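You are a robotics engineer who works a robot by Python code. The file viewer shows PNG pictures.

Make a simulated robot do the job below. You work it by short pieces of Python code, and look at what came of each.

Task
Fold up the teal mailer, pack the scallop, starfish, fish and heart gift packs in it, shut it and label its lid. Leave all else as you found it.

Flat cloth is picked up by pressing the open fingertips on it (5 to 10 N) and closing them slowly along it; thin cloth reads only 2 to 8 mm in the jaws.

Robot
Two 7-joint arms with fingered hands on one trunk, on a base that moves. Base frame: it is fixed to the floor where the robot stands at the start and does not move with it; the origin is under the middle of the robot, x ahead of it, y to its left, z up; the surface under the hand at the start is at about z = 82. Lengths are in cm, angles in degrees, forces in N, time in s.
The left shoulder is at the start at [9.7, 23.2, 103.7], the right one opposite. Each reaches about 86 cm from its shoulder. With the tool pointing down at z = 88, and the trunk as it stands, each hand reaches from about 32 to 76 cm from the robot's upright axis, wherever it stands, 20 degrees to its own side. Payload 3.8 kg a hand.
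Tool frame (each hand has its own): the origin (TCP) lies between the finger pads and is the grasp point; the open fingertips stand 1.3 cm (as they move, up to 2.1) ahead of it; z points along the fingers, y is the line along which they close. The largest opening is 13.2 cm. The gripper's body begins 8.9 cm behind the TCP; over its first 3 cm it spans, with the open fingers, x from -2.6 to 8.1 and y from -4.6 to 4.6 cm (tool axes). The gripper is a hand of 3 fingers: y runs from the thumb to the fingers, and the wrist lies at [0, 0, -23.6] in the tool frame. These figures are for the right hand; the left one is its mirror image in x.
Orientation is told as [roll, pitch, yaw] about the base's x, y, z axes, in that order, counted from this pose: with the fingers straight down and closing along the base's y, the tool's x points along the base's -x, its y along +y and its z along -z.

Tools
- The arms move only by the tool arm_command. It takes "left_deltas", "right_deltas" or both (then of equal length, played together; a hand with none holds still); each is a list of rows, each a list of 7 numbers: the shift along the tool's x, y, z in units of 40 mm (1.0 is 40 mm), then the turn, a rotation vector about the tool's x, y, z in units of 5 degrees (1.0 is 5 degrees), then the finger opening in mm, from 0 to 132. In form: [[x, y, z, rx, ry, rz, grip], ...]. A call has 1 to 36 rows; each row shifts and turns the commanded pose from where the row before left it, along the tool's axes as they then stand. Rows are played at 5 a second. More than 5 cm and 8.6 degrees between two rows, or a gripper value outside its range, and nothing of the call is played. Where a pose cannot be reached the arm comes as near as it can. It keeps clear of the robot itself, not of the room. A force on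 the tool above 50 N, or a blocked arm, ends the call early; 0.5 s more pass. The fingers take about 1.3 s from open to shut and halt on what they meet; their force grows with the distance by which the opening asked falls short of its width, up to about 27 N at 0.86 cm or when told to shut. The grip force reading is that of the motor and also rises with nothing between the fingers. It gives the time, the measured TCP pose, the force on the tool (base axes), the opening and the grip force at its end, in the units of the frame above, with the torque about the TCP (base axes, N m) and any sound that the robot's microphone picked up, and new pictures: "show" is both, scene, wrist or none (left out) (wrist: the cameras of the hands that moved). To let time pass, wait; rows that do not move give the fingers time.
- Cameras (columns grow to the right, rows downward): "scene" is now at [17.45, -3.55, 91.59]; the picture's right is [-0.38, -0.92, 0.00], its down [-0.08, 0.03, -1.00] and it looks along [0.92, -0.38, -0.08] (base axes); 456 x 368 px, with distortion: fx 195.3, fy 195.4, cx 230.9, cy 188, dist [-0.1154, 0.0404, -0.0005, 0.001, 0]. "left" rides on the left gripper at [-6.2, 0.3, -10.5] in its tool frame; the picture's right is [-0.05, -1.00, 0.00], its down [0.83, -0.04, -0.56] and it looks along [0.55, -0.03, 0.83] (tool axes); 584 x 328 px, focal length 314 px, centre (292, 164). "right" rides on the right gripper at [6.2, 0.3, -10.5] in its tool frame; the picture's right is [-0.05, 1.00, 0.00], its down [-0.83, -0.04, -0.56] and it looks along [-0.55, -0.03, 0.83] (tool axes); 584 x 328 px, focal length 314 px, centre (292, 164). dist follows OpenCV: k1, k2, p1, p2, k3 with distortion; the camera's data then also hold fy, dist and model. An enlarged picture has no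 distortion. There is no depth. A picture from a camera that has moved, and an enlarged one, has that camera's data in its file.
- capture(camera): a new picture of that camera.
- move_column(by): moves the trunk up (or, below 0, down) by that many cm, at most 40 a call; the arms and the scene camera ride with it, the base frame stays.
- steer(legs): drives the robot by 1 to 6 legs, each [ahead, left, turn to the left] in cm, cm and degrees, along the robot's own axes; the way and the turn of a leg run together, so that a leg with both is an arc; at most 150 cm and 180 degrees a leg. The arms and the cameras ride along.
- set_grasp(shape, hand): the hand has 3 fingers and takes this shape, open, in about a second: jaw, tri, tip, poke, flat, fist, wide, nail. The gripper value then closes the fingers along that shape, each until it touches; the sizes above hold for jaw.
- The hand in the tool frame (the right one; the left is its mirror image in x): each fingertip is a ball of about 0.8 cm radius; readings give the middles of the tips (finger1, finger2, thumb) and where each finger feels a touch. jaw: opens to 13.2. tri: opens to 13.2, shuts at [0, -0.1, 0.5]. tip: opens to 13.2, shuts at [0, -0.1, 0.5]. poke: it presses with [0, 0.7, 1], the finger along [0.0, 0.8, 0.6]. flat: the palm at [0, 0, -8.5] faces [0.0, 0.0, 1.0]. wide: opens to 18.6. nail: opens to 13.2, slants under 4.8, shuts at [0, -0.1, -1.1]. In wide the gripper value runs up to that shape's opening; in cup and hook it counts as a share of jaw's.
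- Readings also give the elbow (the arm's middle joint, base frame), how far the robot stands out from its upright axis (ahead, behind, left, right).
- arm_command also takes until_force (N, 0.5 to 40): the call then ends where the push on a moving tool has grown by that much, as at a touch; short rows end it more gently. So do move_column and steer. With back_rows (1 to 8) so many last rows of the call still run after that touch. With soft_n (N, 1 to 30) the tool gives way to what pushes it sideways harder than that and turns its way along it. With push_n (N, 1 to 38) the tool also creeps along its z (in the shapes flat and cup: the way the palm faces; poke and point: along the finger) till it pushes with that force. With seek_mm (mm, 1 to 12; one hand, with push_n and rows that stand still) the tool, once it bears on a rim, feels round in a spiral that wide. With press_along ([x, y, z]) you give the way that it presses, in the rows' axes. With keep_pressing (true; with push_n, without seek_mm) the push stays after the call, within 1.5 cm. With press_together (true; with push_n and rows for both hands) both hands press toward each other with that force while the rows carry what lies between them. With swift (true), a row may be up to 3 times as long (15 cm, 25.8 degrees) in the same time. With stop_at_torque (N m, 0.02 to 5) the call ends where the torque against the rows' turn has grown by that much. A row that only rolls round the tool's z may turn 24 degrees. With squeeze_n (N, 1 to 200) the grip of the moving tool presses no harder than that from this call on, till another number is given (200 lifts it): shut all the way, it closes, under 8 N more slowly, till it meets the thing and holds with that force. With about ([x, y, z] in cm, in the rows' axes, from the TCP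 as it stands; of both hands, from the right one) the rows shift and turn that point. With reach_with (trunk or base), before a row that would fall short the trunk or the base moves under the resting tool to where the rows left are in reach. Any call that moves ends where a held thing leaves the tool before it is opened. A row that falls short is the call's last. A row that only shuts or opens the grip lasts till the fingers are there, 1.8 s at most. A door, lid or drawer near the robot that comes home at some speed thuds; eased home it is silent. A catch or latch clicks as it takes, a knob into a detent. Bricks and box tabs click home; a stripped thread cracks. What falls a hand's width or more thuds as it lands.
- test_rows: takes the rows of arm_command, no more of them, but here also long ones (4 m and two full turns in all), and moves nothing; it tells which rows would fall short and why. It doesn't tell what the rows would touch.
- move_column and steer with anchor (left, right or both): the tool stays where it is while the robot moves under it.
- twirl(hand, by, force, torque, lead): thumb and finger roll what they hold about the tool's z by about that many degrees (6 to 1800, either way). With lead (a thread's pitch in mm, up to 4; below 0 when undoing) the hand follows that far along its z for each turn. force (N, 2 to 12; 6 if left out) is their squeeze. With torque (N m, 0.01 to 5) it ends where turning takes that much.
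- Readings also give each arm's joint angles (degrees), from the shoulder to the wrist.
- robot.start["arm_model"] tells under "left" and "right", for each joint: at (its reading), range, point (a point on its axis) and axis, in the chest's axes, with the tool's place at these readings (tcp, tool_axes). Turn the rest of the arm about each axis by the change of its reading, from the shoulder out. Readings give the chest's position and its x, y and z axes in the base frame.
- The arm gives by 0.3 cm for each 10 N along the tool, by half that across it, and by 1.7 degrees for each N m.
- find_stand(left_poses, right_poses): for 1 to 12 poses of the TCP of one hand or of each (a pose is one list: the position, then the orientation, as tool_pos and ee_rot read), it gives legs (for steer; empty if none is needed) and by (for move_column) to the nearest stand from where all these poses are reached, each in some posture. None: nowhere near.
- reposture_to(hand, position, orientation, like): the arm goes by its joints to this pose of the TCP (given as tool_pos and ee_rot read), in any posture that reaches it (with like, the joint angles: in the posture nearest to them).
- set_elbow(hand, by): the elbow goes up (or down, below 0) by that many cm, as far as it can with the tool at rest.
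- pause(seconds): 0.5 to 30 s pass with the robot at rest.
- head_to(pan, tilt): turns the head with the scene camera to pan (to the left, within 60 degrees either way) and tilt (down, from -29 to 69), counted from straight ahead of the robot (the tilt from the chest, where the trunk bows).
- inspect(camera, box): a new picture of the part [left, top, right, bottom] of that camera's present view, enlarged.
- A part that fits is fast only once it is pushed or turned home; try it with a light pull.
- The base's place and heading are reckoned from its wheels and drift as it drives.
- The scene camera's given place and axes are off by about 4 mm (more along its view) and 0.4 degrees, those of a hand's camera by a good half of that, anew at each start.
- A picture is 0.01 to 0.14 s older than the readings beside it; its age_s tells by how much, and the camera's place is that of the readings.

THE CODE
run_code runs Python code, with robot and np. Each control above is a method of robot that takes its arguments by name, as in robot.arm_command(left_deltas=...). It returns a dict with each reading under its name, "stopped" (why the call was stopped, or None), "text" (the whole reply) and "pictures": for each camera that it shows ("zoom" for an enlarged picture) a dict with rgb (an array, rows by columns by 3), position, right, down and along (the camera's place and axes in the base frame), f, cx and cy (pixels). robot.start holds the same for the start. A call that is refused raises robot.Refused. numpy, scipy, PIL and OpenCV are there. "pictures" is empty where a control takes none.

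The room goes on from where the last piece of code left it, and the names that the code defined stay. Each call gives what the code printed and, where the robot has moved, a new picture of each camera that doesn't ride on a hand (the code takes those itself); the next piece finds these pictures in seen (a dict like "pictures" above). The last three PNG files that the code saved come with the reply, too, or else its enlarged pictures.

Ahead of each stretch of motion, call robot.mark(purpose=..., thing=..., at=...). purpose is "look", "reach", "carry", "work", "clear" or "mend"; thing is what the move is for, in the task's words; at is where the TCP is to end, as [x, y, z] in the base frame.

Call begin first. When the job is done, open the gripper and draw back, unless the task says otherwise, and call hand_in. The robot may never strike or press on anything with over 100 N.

Request:
begin()

```text
The code runs in /workdir/runs/start0.
time: 0.0
left_tool_pos: [47.87, 4.66, 100.22]
left_ee_rot: [-0.1, -0.1, -0.1]
left_ft_force: [-0.2, 0.1, -0.6]
left_wrist_torque: [0.0, -0.03, 0.0]
left_opening: 13.19
left_finger_force: 0.1
left_shape: jaw
left_fingertips: [[-1.13, 7.43, 0.51], [1.27, 7.49, 0.46], [0.05, -7.48, 0.44]]
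left_joint angles: [137.6, 51.1, -70.4, 92.8, -67.7, 103.4, -13.7]
left_elbow: [38.56, 32.11, 115.86]
right_tool_pos: [35.18, -26.34, 96.92]
right_ee_rot: [0.0, -0.1, 0.1]
right_ft_force: [0.2, 0.7, 0.0]
right_wrist_torque: [0.0, -0.01, -0.04]
right_opening: 13.17
right_finger_force: 0.1
right_shape: jaw
right_fingertips: [[1.21, 7.43, 0.49], [-1.17, 7.4, 0.54], [0.04, -7.51, 0.45]]
right_joint angles: [93.5, 86.8, -19.8, 130.3, 120.5, -115.2, -14.4]
right_elbow: [26.25, -51.19, 106.51]
trunk travel left (down, up): [-32.5, 15.7]
robot x, y, heading: [-0.18, -0.06, -0.1]
stands out: [56.7, 28.3, 38.3, 58.3]
chest position: [5.13, -0.06, 102.51]
chest axes: [[0.8578, 0.0, -0.514], [0.0, 1.0, 0.0], [0.514, 0.0, 0.8578]]
head pan, tilt: [-22.5, 4.8]
at 0 s; pictures: scene
```

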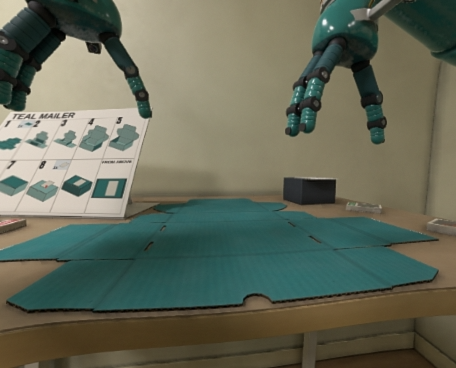

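```python
from PIL import Image
import json
print(robot.start.keys())
for k,v in robot.start.items():
    if k not in ('pictures','text'): print(k, v)
def save(p,name,scale=1):
    im=Image.fromarray(np.asarray(p['rgb']).astype('uint8'))
    if scale!=1: im=im.resize((int(im.width*scale),int(im.height*scale)),Image.LANCZOS)
    im.save(name)
r=robot.capture(camera='left'); print(r['text']); pl=r['pictures']['left']; save(pl,'l.png',2)
r=robot.capture(camera='right'); pr=r['pictures']['right']; save(pr,'r.png',2)
r=robot.inspect(camera='scene',box=[0,100,160,225]); save(r['pictures']['zoom'],'z.png')
print({k:v for k,v in r['pictures']['zoom'].items() if k!='rgb'}, r['pictures']['zoom']['rgb'].shape)
```

```text
dict_keys(['stopped', 'text', 'time', 'left_tool_pos', 'left_ee_rot', 'left_ft_force', 'left_wrist_torque', 'left_opening', 'left_finger_force', 'left_shape', 'left_fingertips', 'left_joint angles', 'left_elbow', 'right_tool_pos', 'right_ee_rot', 'right_ft_force', 'right_wrist_torque', 'right_opening', 'right_finger_force', 'right_shape', 'right_fingertips', 'right_joint angles', 'right_elbow', 'trunk travel left (down, up)', 'robot x, y, heading', 'stands out', 'chest position', 'chest axes', 'head pan, tilt', 'pictures', 'arm_model'])
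stopped None
time 0.0
left_tool_pos [47.87, 4.66, 100.22]
left_ee_rot [-0.1, -0.1, -0.1]
left_ft_force [-0.2, 0.1, -0.6]
left_wrist_torque [0.0, -0.03, 0.0]
left_opening 13.19
left_finger_force 0.1
left_shape jaw
left_fingertips [[-1.13, 7.43, 0.51], [1.27, 7.49, 0.46], [0.05, -7.48, 0.44]]
left_joint angles [137.6, 51.1, -70.4, 92.8, -67.7, 103.4, -13.7]
left_elbow [38.56, 32.11, 115.86]
right_tool_pos [35.18, -26.34, 96.92]
right_ee_rot [0.0, -0.1, 0.1]
right_ft_force [0.2, 0.7, 0.0]
right_wrist_torque [0.0, -0.01, -0.04]
right_opening 13.17
right_finger_force 0.1
right_shape jaw
right_fingertips [[1.21, 7.43, 0.49], [-1.17, 7.4, 0.54], [0.04, -7.51, 0.45]]
right_joint angles [93.5, 86.8, -19.8, 130.3, 120.5, -115.2, -14.4]
right_elbow [26.25, -51.19, 106.51]
trunk travel left (down, up) [-32.5, 15.7]
robot x, y, heading [-0.18, -0.06, -0.1]
stands out [56.7, 28.3, 38.3, 58.3]
chest position [5.13, -0.06, 102.51]
chest axes [[0.8578, 0.0, -0.514], [0.0, 1.0, 0.0], [0.514, 0.0, 0.8578]]
head pan, tilt [-22.5, 4.8]
arm_model {'left': {'at': [137.62, 51.13, -70.38, 92.82, -67.73, 103.4, -13.74], 'range': [[-66.0, 170.0], [-23.0, 147.0], [-147.0, 147.0], [2.0, 144.0], [-164.0, 164.0], [-115.0, 115.0], [-172.0, 172.0]], 'point': [[2.0, 17.39, 0.0], [3.38, 23.24, 3.39], [8.78, 26.65, 10.65], [21.72, 31.86, 28.64], [24.14, 23.77, 33.94], [25.74, 4.66, 40.4], [28.56, 4.65, 35.68]], 'axis': [[0.0, -0.9553, -0.2955], [-0.7386, -0.1992, 0.644], [-0.5592, -0.3523, -0.7504], [0.8221, -0.1194, -0.5566], [-0.079, 0.9444, -0.3191], [0.8333, 0.2382, 0.4988], [-0.5139, 0.0014, 0.8578]], 'slides': [False, False, False, False, False, False, False], 'tcp': [37.88, 4.62, 20.13], 'tool_axes': [[-0.8578, -0.0008, -0.5139], [0.0001, 1.0, -0.0016], [0.5139, -0.0014, -0.8578]]}, 'right': {'at':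 [93.5, 86.78, -19.82, 130.27, 120.45, -115.17, -14.37], 'range': [[-66.0, 170.0], [-23.0, 147.0], [-147.0, 147.0], [2.0, 144.0], [-164.0, 164.0], [-115.0, 115.0], [-172.0, 172.0]], 'point': [[2.0, -17.39, 0.0], [4.04, -23.65, 2.07], [7.4, -32.25, 4.94], [16.03, -51.14, 14.26], [17.05, -44.04, 21.18], [16.51, -26.29, 30.89], [19.35, -26.3, 26.18]], 'axis': [[0.0, -0.9553, 0.2955], [0.0611, -0.295, -0.9536], [0.348, -0.8891, 0.2973], [-0.9008, -0.2293, 0.3689], [-0.0268, 0.877, 0.4798], [0.8302, -0.2478, 0.4994], [0.5154, -0.0003, -0.857]], 'slides': [False, False, False, False, False, False, False], 'tcp': [28.69, -26.3, 10.64], 'tool_axes': [[-0.857, -0.0003, -0.5154], [-0.0001, 1.0, -0.0005], [0.5154, -0.0003, -0.857]]}}
taken
{'position': array([17.45, -3.55, 91.59]), 'right': array([-0.3823, -0.924 ,  0.    ]), 'down': array([-0.0776,  0.0321, -0.9965]), 'along': array([ 0.9208, -0.381 , -0.0839]), 'f': 495.5, 'cx': 639.1, 'cy': 255.4, 'age_s': 0.049} (373, 456, 3)
at 0 s; pictures: l.png, r.png, z.png
```

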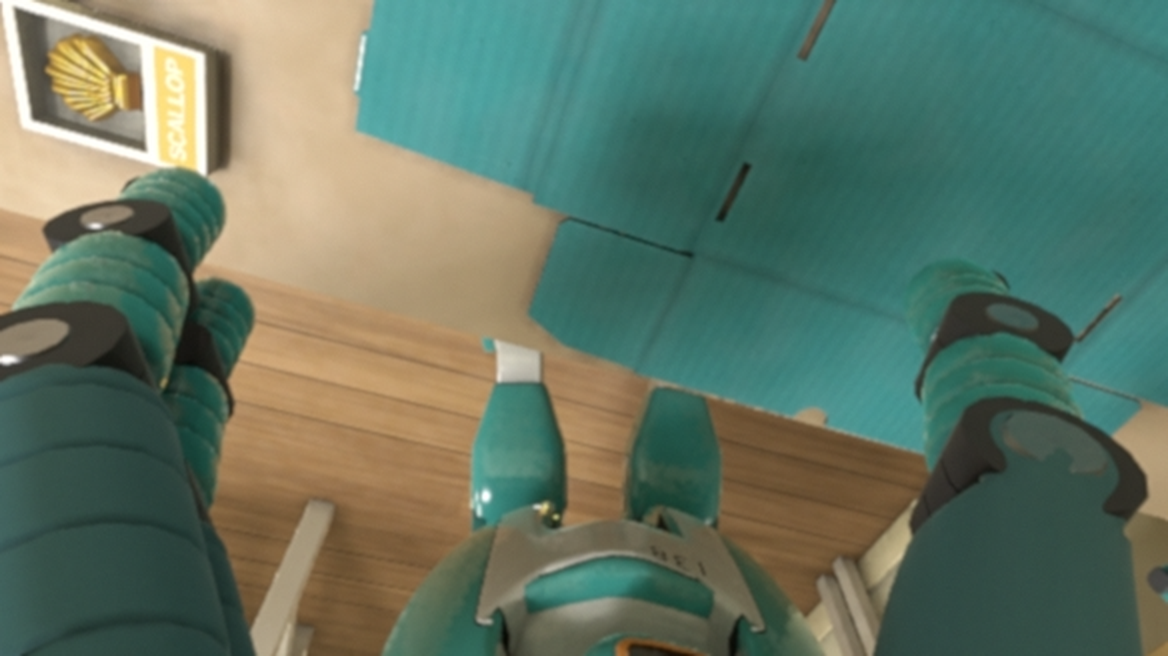

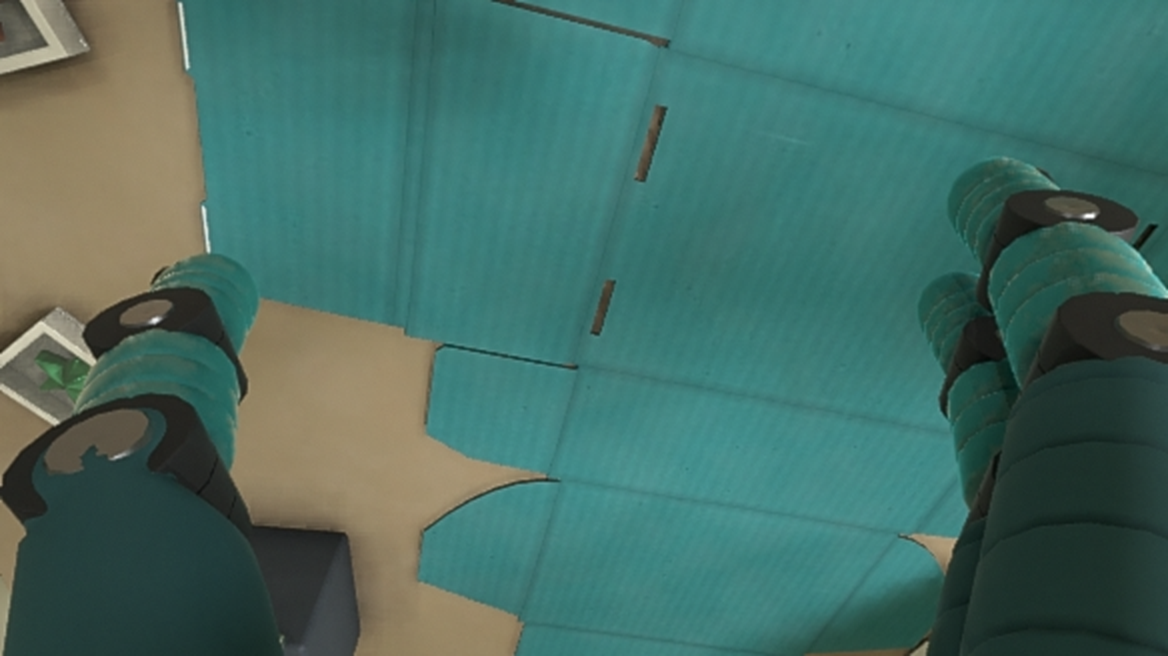

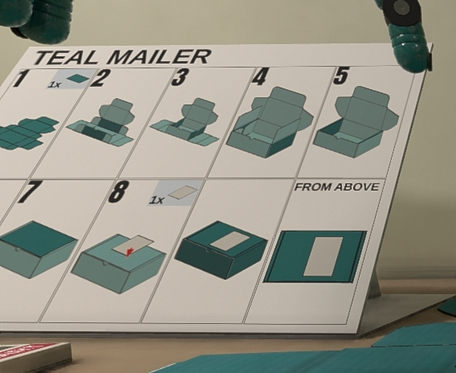

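```python
def zoom(cam,box,name,scale=2):
    r=robot.inspect(camera=cam,box=box); p=r['pictures']['zoom']; save(p,name,scale); return p
zoom('scene',[0,115,70,175],'z1.png')
zoom('scene',[60,110,145,170],'z2.png')
zoom('scene',[0,155,135,220],'z3.png',3)
```

```text
at 0 s; pictures: z1.png, z2.png, z3.png
```

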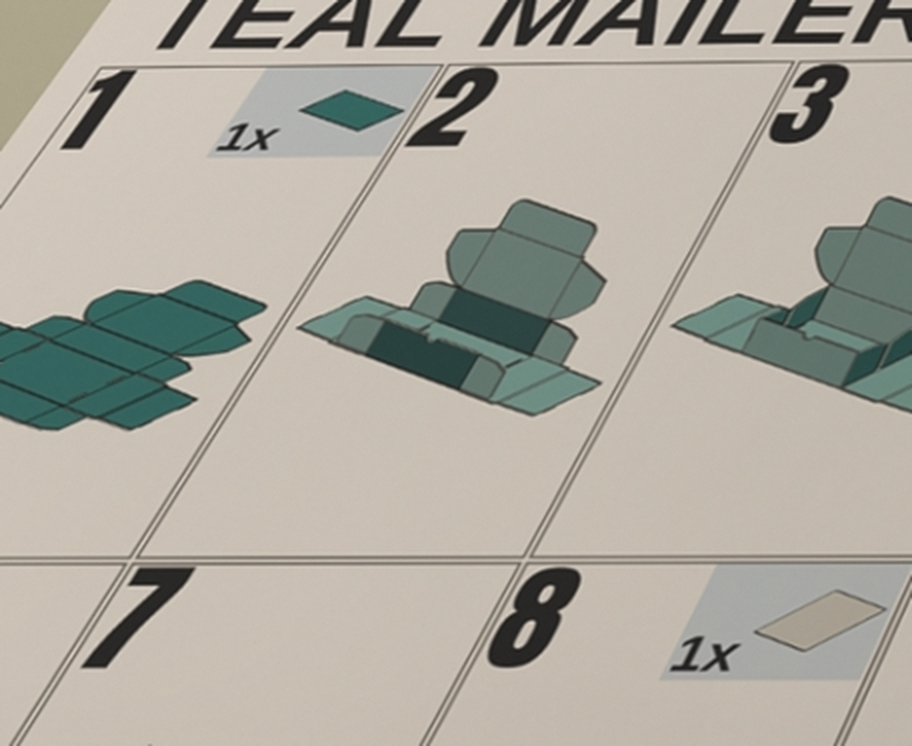

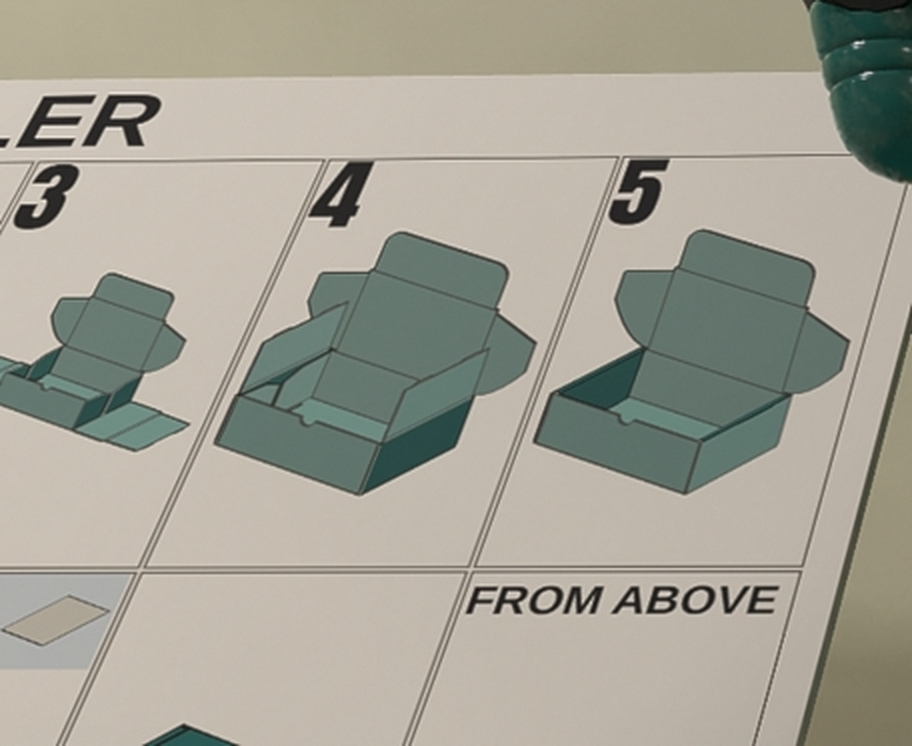

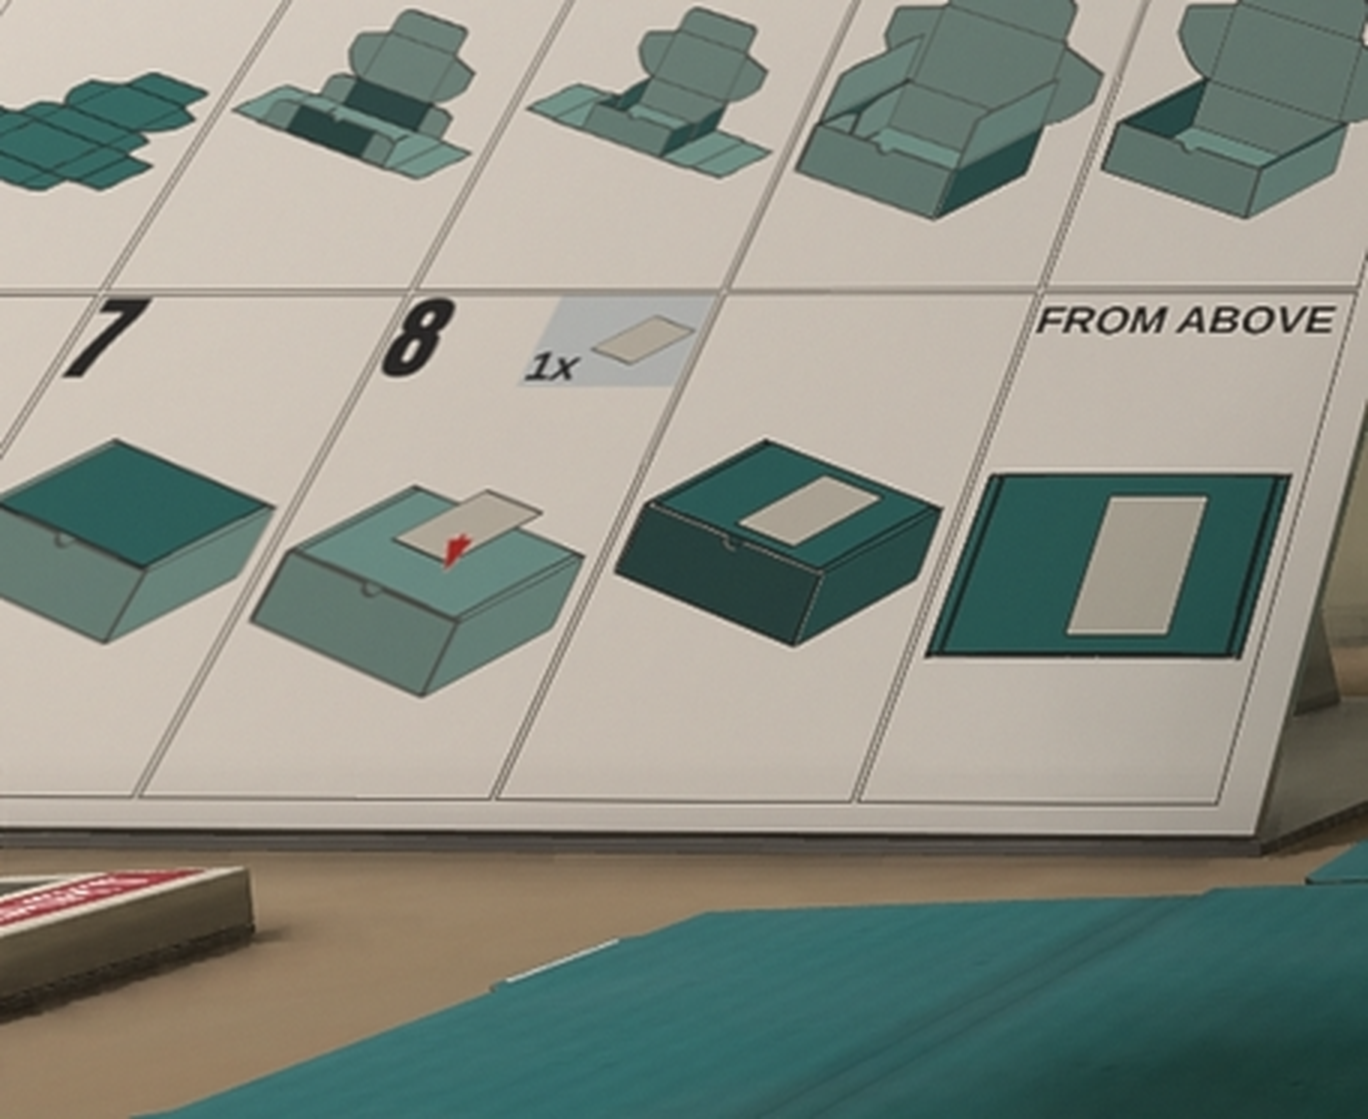

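```python
robot.mark(purpose='look',thing='teal mailer and gift packs',at=[47.9,4.7,115])
r=robot.move_column(by=15); print(r['text'])
r=robot.head_to(pan=-20,tilt=25); print(r['text'])
ps=r['pictures']['scene']; print({k:v for k,v in ps.items() if k!='rgb'})
save(ps,'s.png',2.5)
pl=robot.capture(camera='left')['pictures']['left']; save(pl,'l.png',2)
pr=robot.capture(camera='right')['pictures']['right']; save(pr,'r.png',2)
```

```text
time: 2.4
left_tool_pos: [48.21, 4.68, 115.02]
left_ee_rot: [-0.2, 0.0, 0.0]
left_ft_force: [-0.1, -1.3, 0.6]
left_wrist_torque: [0.01, 0.01, 0.0]
left_opening: 13.19
left_finger_force: 0.0
left_shape: jaw
left_fingertips: [[-1.13, 7.43, 0.51], [1.27, 7.49, 0.46], [0.05, -7.48, 0.44]]
left_joint angles: [111.3, 39.7, -64.3, 77.4, -76.0, 106.4, -24.5]
left_elbow: [33.66, 29.29, 129.51]
right_tool_pos: [35.35, -26.27, 111.74]
right_ee_rot: [-0.1, 0.3, 0.1]
right_ft_force: [-0.2, 0.2, -0.1]
right_wrist_torque: [-0.02, 0.0, -0.02]
right_opening: 13.17
right_finger_force: 0.0
right_shape: jaw
right_fingertips: [[1.21, 7.43, 0.49], [-1.17, 7.4, 0.54], [0.04, -7.51, 0.45]]
right_joint angles: [77.5, 75.0, -30.8, 119.6, 109.8, -115.6, -22.7]
right_elbow: [22.53, -49.74, 121.87]
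trunk travel left (down, up): [-47.5, 0.7]
robot x, y, heading: [-0.16, -0.06, -0.1]
stands out: [56.9, 28.0, 36.2, 56.9]
chest position: [-0.73, 0.01, 117.75]
chest axes: [[0.9862, 0.0, -0.1655], [-0.0001, 1.0, 0.0], [0.1655, 0.0001, 0.9862]]
head pan, tilt: [-22.5, 4.8]
time: 3.6
left_tool_pos: [48.0, 4.49, 115.19]
left_ee_rot: [-0.2, -0.2, 0.0]
left_ft_force: [-0.1, 0.0, 0.5]
left_wrist_torque: [0.0, 0.02, -0.02]
left_opening: 13.19
left_finger_force: 0.1
left_shape: jaw
left_fingertips: [[-1.13, 7.43, 0.51], [1.27, 7.49, 0.46], [0.05, -7.48, 0.44]]
left_joint angles: [111.4, 39.7, -64.3, 77.5, -76.0, 106.4, -24.4]
left_elbow: [33.66, 29.29, 129.51]
right_tool_pos: [35.35, -26.22, 111.8]
right_ee_rot: [-0.2, 0.1, 0.0]
right_ft_force: [-0.2, 0.5, 0.3]
right_wrist_torque: [0.0, 0.02, 0.03]
right_opening: 13.17
right_finger_force: 0.1
right_shape: jaw
right_fingertips: [[1.21, 7.43, 0.49], [-1.17, 7.4, 0.54], [0.04, -7.51, 0.45]]
right_joint angles: [77.5, 75.1, -30.7, 119.7, 109.8, -115.6, -22.6]
right_elbow: [22.33, -49.61, 121.73]
trunk travel left (down, up): [-47.5, 0.7]
robot x, y, heading: [-0.18, -0.06, -0.1]
stands out: [56.7, 28.0, 36.2, 57.0]
chest position: [-1.0, -0.01, 117.65]
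chest axes: [[0.9865, 0.0, -0.1638], [0.0, 1.0, 0.0], [0.1638, 0.0, 0.9865]]
head pan, tilt: [-20.0, 25.0]
{'position': array([ 19.57,  -3.18, 106.4 ]), 'right': array([-0.3412, -0.94  ,  0.    ]), 'down': array([-0.3967,  0.144 , -0.9066]), 'along': array([ 0.8522, -0.3093, -0.422 ]), 'f': 195.3, 'cx': 230.9, 'cy': 188.0, 'fy': 195.4, 'dist': array([-0.1154,  0.0404, -0.0005,  0.001 ,  0.    ]), 'model': 'radial', 'age_s': 0.031}
at 4 s; pictures: scene, s.png, l.png, r.png
```

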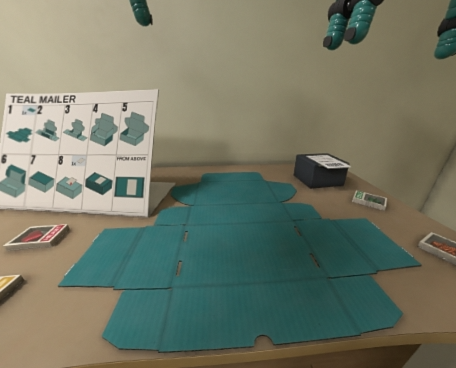

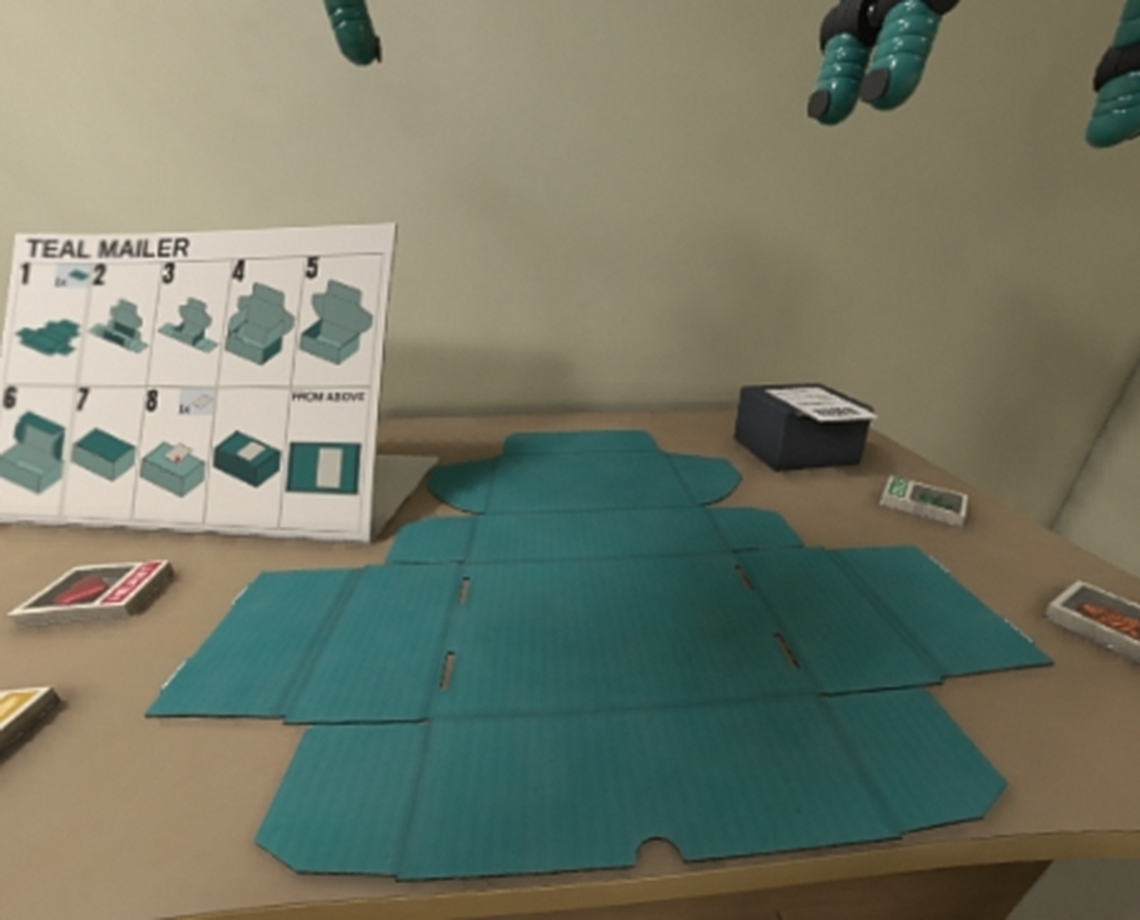

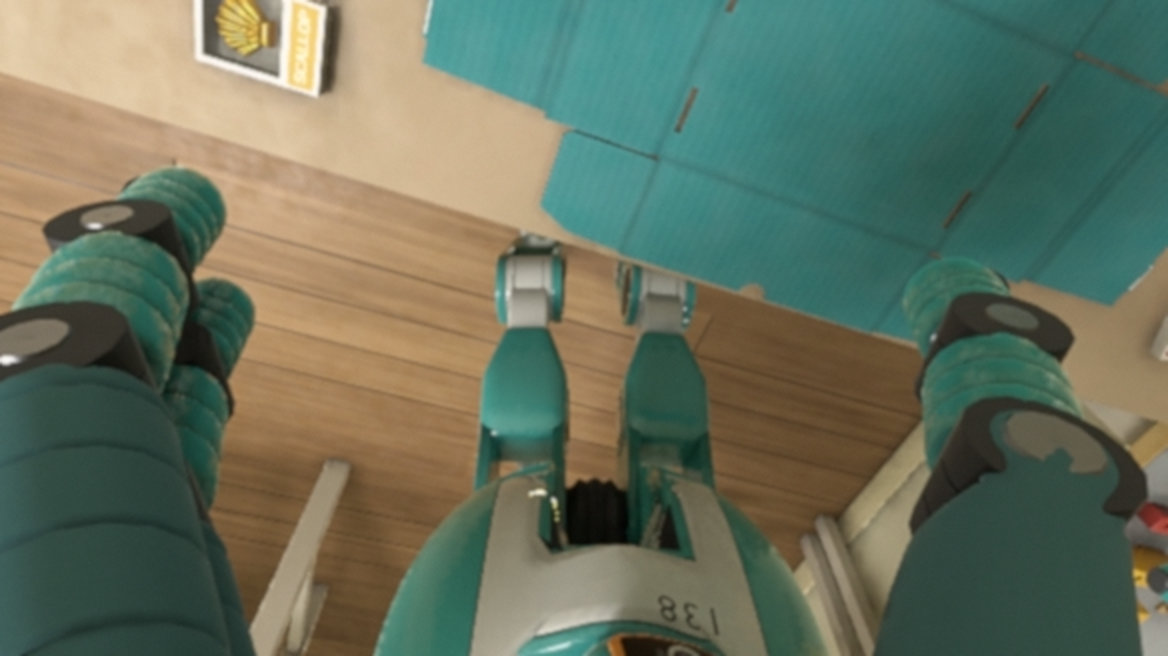

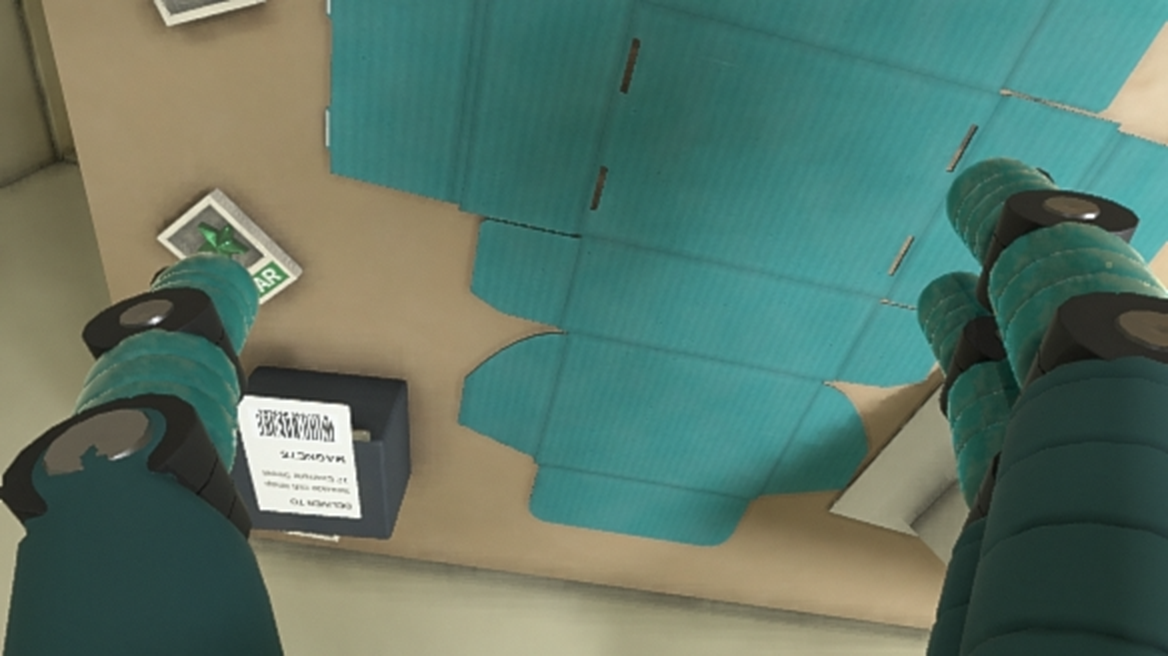

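```python
import cv2
def proj(p,P):
    P=np.asarray(P,float); d=P-np.asarray(p['position'])
    x=d@np.asarray(p['right']); y=d@np.asarray(p['down']); z=d@np.asarray(p['along'])
    z=np.where(z<1e-3,np.nan,z)
    x=x/z;y=y/z
    if 'dist' in p and p['dist'] is not None:
        k1,k2,p1,p2,k3=p['dist']; r2=x*x+y*y
        s=1+k1*r2+k2*r2*r2+k3*r2**3
        x,y=x*s+2*p1*x*y+p2*(r2+2*x*x), y*s+p1*(r2+2*y*y)+2*p2*x*y
    return np.stack([p['cx']+p['f']*x,p['cy']+p.get('fy',p['f'])*y],-1)
def ray(p,u,v):
    x=(u-p['cx'])/p['f']; y=(v-p['cy'])/p.get('fy',p['f'])
    if 'dist' in p and p['dist'] is not None:
        k1,k2,p1,p2,k3=p['dist']; x0,y0=x,y
        for i in range(30):
            r2=x*x+y*y; s=1+k1*r2+k2*r2*r2+k3*r2**3
            x=(x0-2*p1*x*y-p2*(r2+2*x*x))/s; y=(y0-p1*(r2+2*y*y)-2*p2*x*y)/s
    d=x*np.asarray(p['right'])+y*np.asarray(p['down'])+np.asarray(p['along'])
    return np.asarray(p['position'],float), d/np.linalg.norm(d)
def hit(p,u,v,z=82.0):
    o,d=ray(p,u,v); return o+d*(z-o[2])/d[2]
def tri(*obs):
    A=np.zeros((3,3));b=np.zeros(3)
    for p,u,v in obs:
        o,d=ray(p,u,v); M=np.eye(3)-np.outer(d,d); A+=M;b+=M@o
    X=np.linalg.solve(A,b)
    res=[np.linalg.norm(np.cross(X-ray(p,u,v)[0],ray(p,u,v)[1])) for p,u,v in obs]
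    return X,np.round(res,2)
def ortho(p,xr,yr,z=82.0,s=10,grid=5,O=(0,0),ang=0):
    # picture: up = +x', left = +y'
    H=int((xr[1]-xr[0])*s);W=int((yr[1]-yr[0])*s)
    X=xr[1]-(np.arange(H))/s; Y=yr[1]-(np.arange(W))/s
    XX,YY=np.meshgrid(X,Y,indexing='ij')
    c,sn=np.cos(np.radians(ang)),np.sin(np.radians(ang))
    P=np.stack([O[0]+c*XX-sn*YY,O[1]+sn*XX+c*YY,np.full_like(XX,z)],-1)
    uv=np.nan_to_num(proj(p,P),nan=-99).astype('float32')
    im=cv2.remap(np.asarray(p['rgb']).astype('uint8'),uv[...,0],uv[...,1],cv2.INTER_CUBIC)
    if grid:
        ov=im.copy()
        for x in np.arange(np.ceil(xr[0]/grid)*grid,xr[1],grid):
            r_=int(round((xr[1]-x)*s)); cv2.line(ov,(0,r_),(W,r_),(255,255,0),1); cv2.putText(im,'%g'%x,(2,r_-2),0,0.4,(255,255,255),1);cv2.putText(ov,'%g'%x,(2,r_-2),0,0.4,(255,255,255),1)
        for y in np.arange(np.ceil(yr[0]/grid)*grid,yr[1],grid):
            c_=int(round((yr[1]-y)*s)); cv2.line(ov,(c_,0),(c_,H),(255,255,0),1); cv2.putText(im,'%g'%y,(c_+2,12),0,0.4,(255,255,255),1);cv2.putText(ov,'%g'%y,(c_+2,12),0,0.4,(255,255,255),1)
        im=cv2.addWeighted(im,0.7,ov,0.3,0)
    return im
for n,p in (('s',ps),('l',pl),('r',pr)):
    Image.fromarray(ortho(p,(15,105),(-70,45),s=10)).save('o%s.png'%n)
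pl0,pr0,ps0=pl,pr,ps
```

```text
at 4 s; pictures: os.png, ol.png, or.png
```

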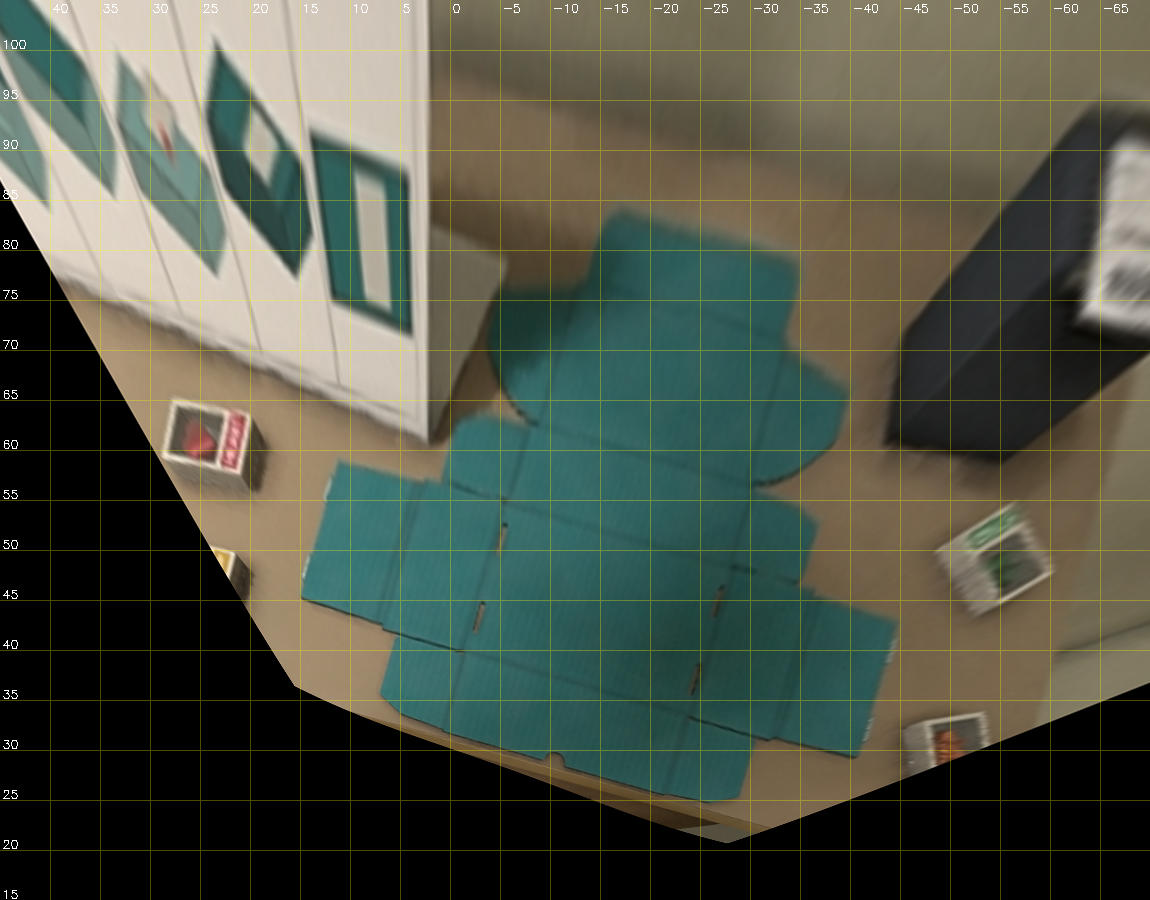

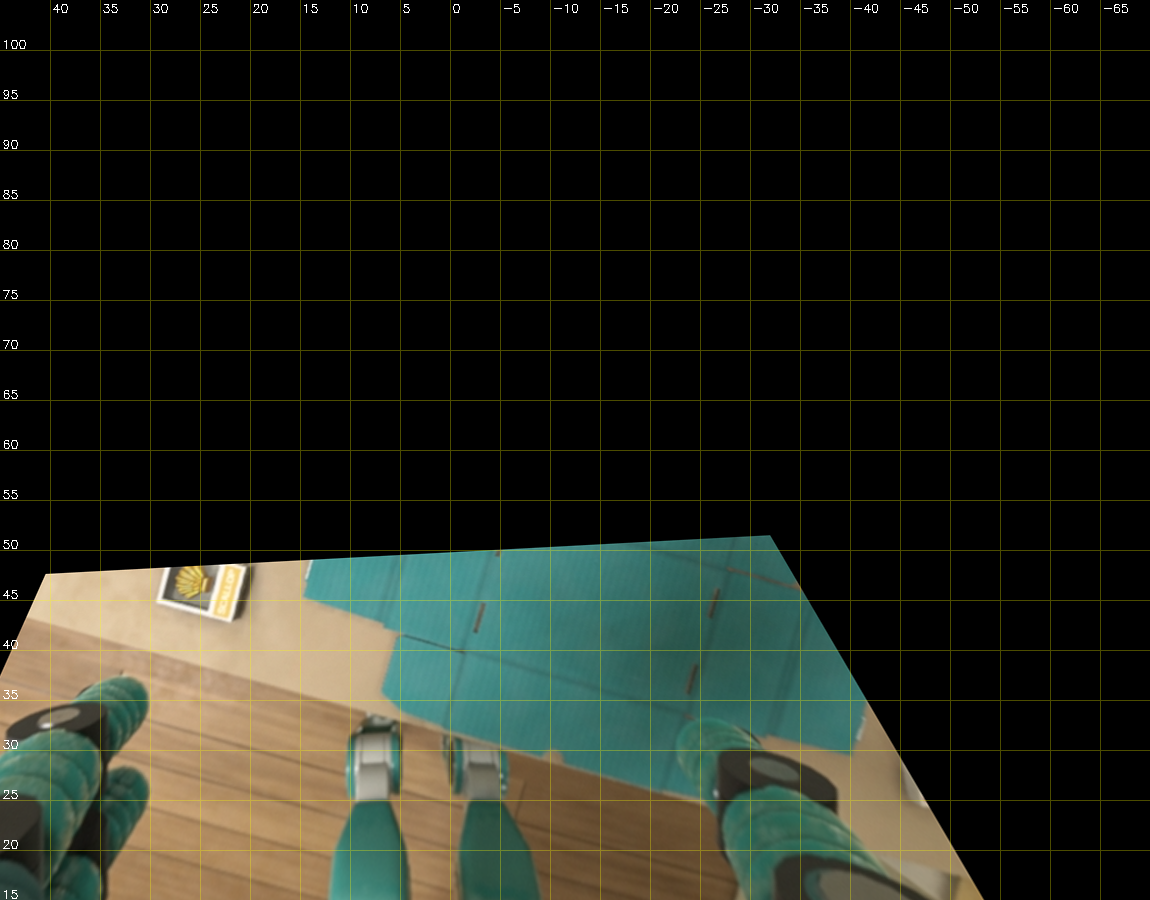

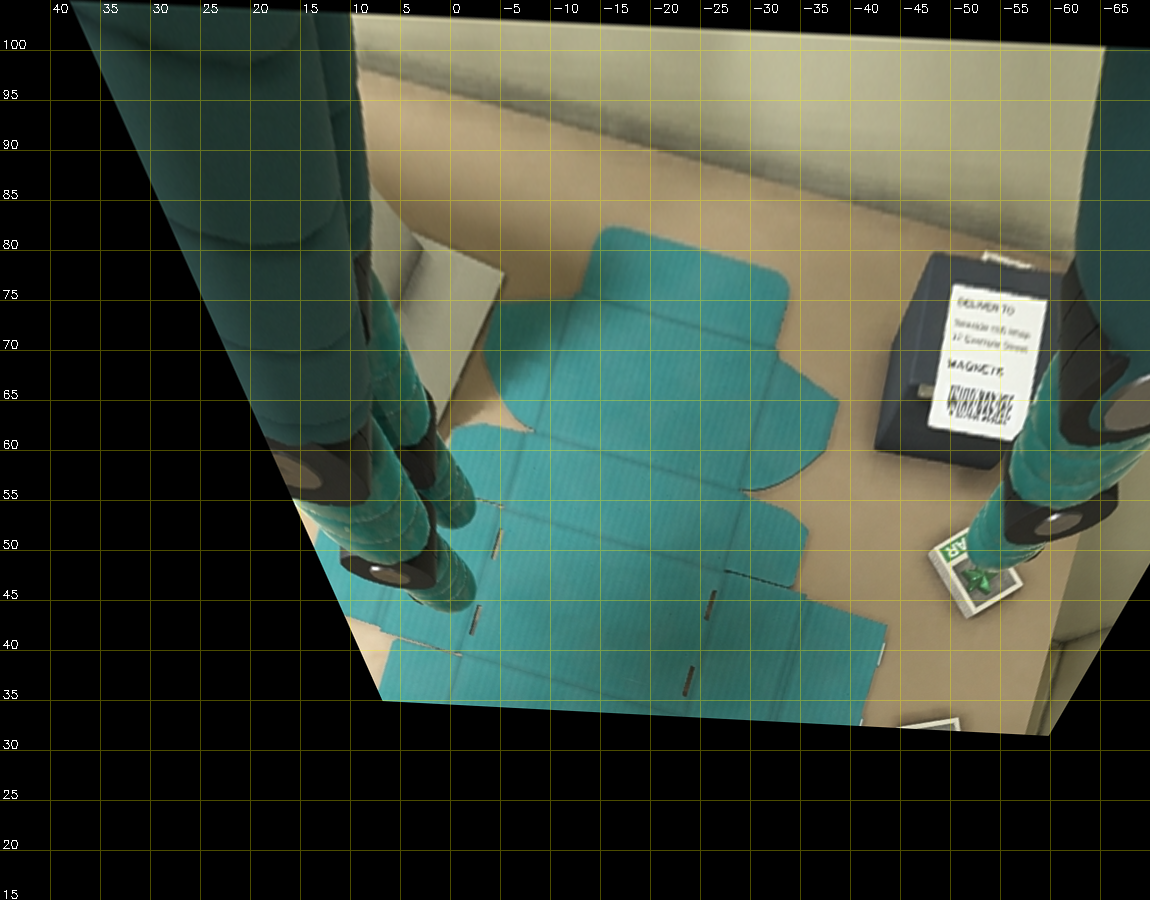

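```python
robot.mark(purpose='look',thing='gift packs',at=[48,4.5,115.2])
r=robot.head_to(pan=28,tilt=28); psL=r['pictures']['scene']; save(psL,'sL.png',2.5)
```

```text
at 5 s; pictures: scene, sL.png
```

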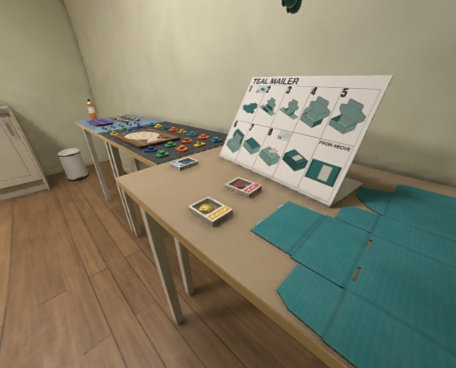

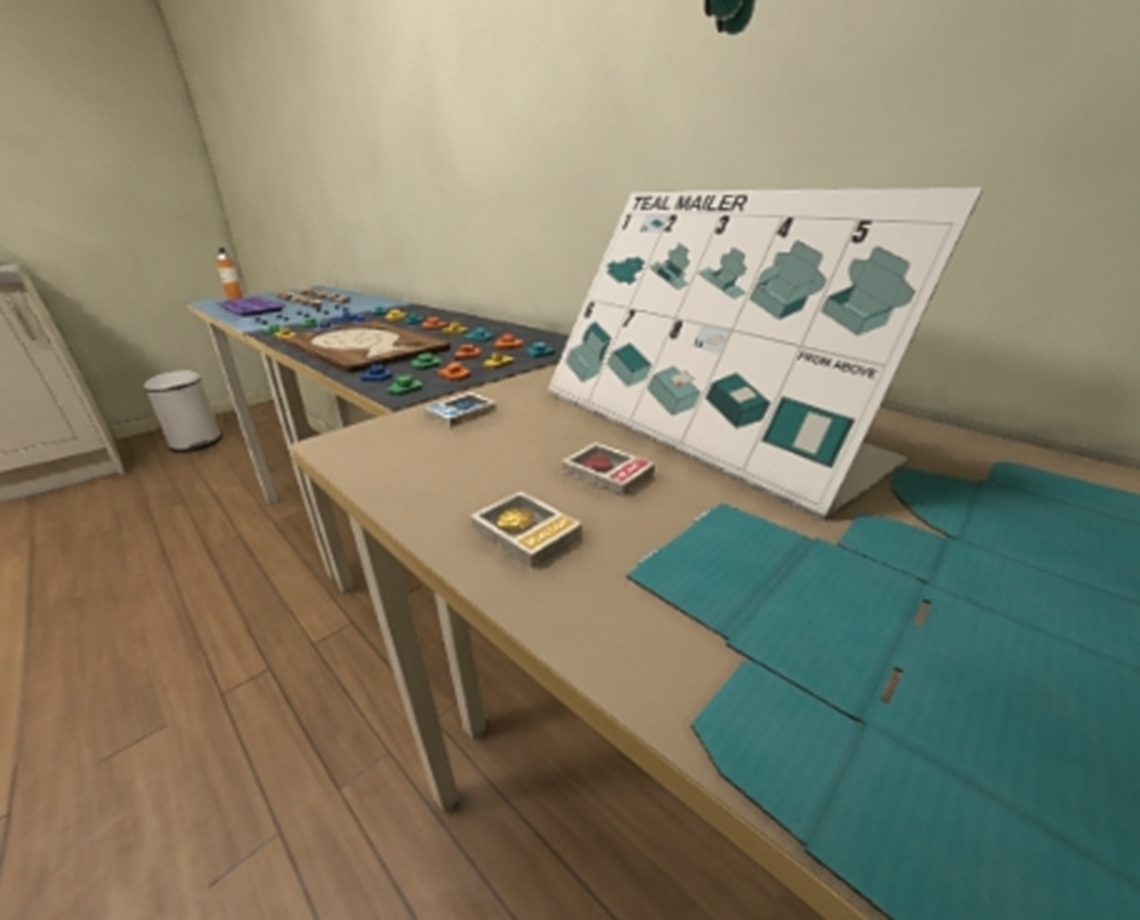

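```python
zb=zoom('scene',[160,145,210,180],'z1.png')
zs=zoom('scene',[180,165,270,235],'z2.png')
zsh=zoom('scene',[218,110,300,175],'z3.png',2.5)
```

```text
at 5 s; pictures: z1.png, z2.png, z3.png
```

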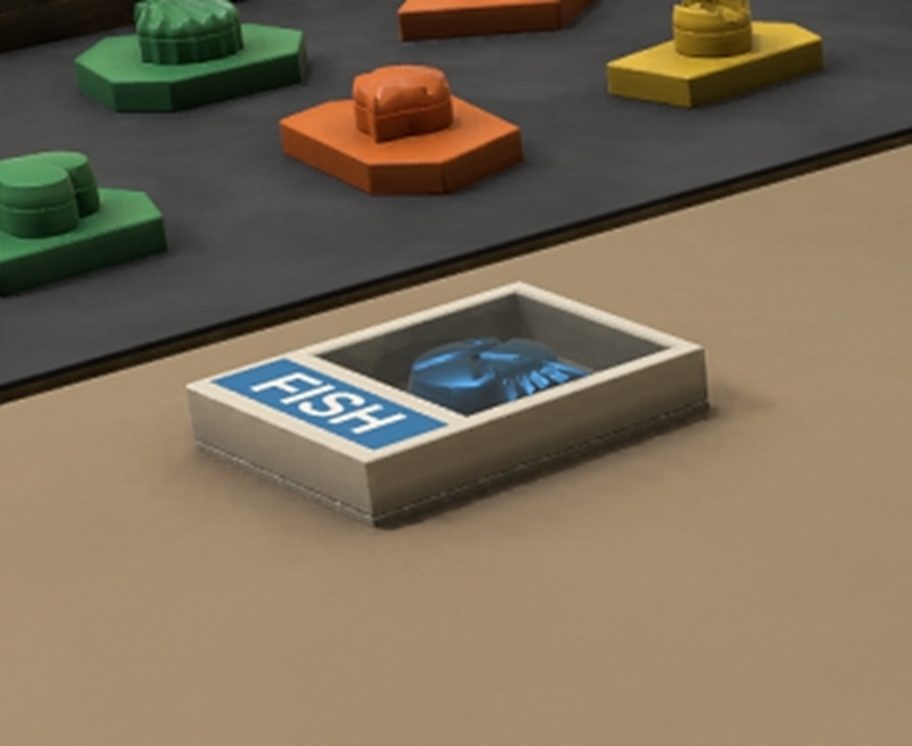

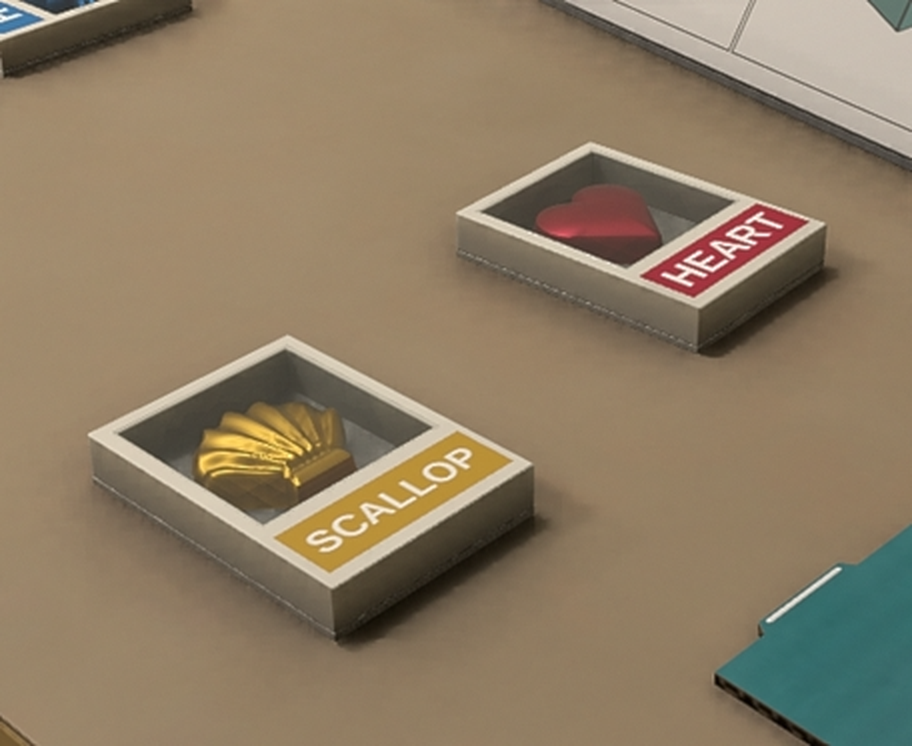

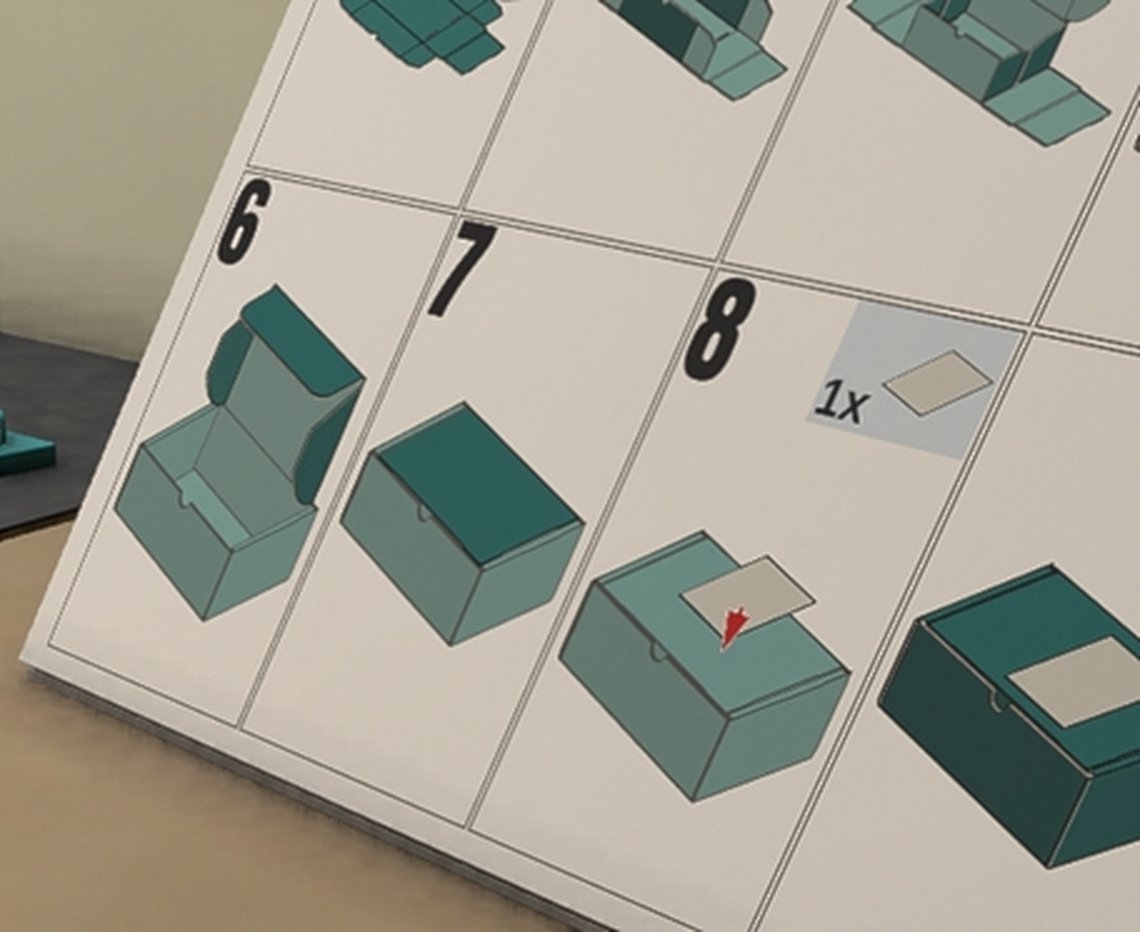

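```python
zsh1=zoom('scene',[280,130,350,200],'zz.png',2.5)
r=robot.head_to(pan=-55,tilt=30); psR=r['pictures']['scene']; save(psR,'sR.png',2.5)
```

```text
at 7 s; pictures: scene, zz.png, sR.png
```

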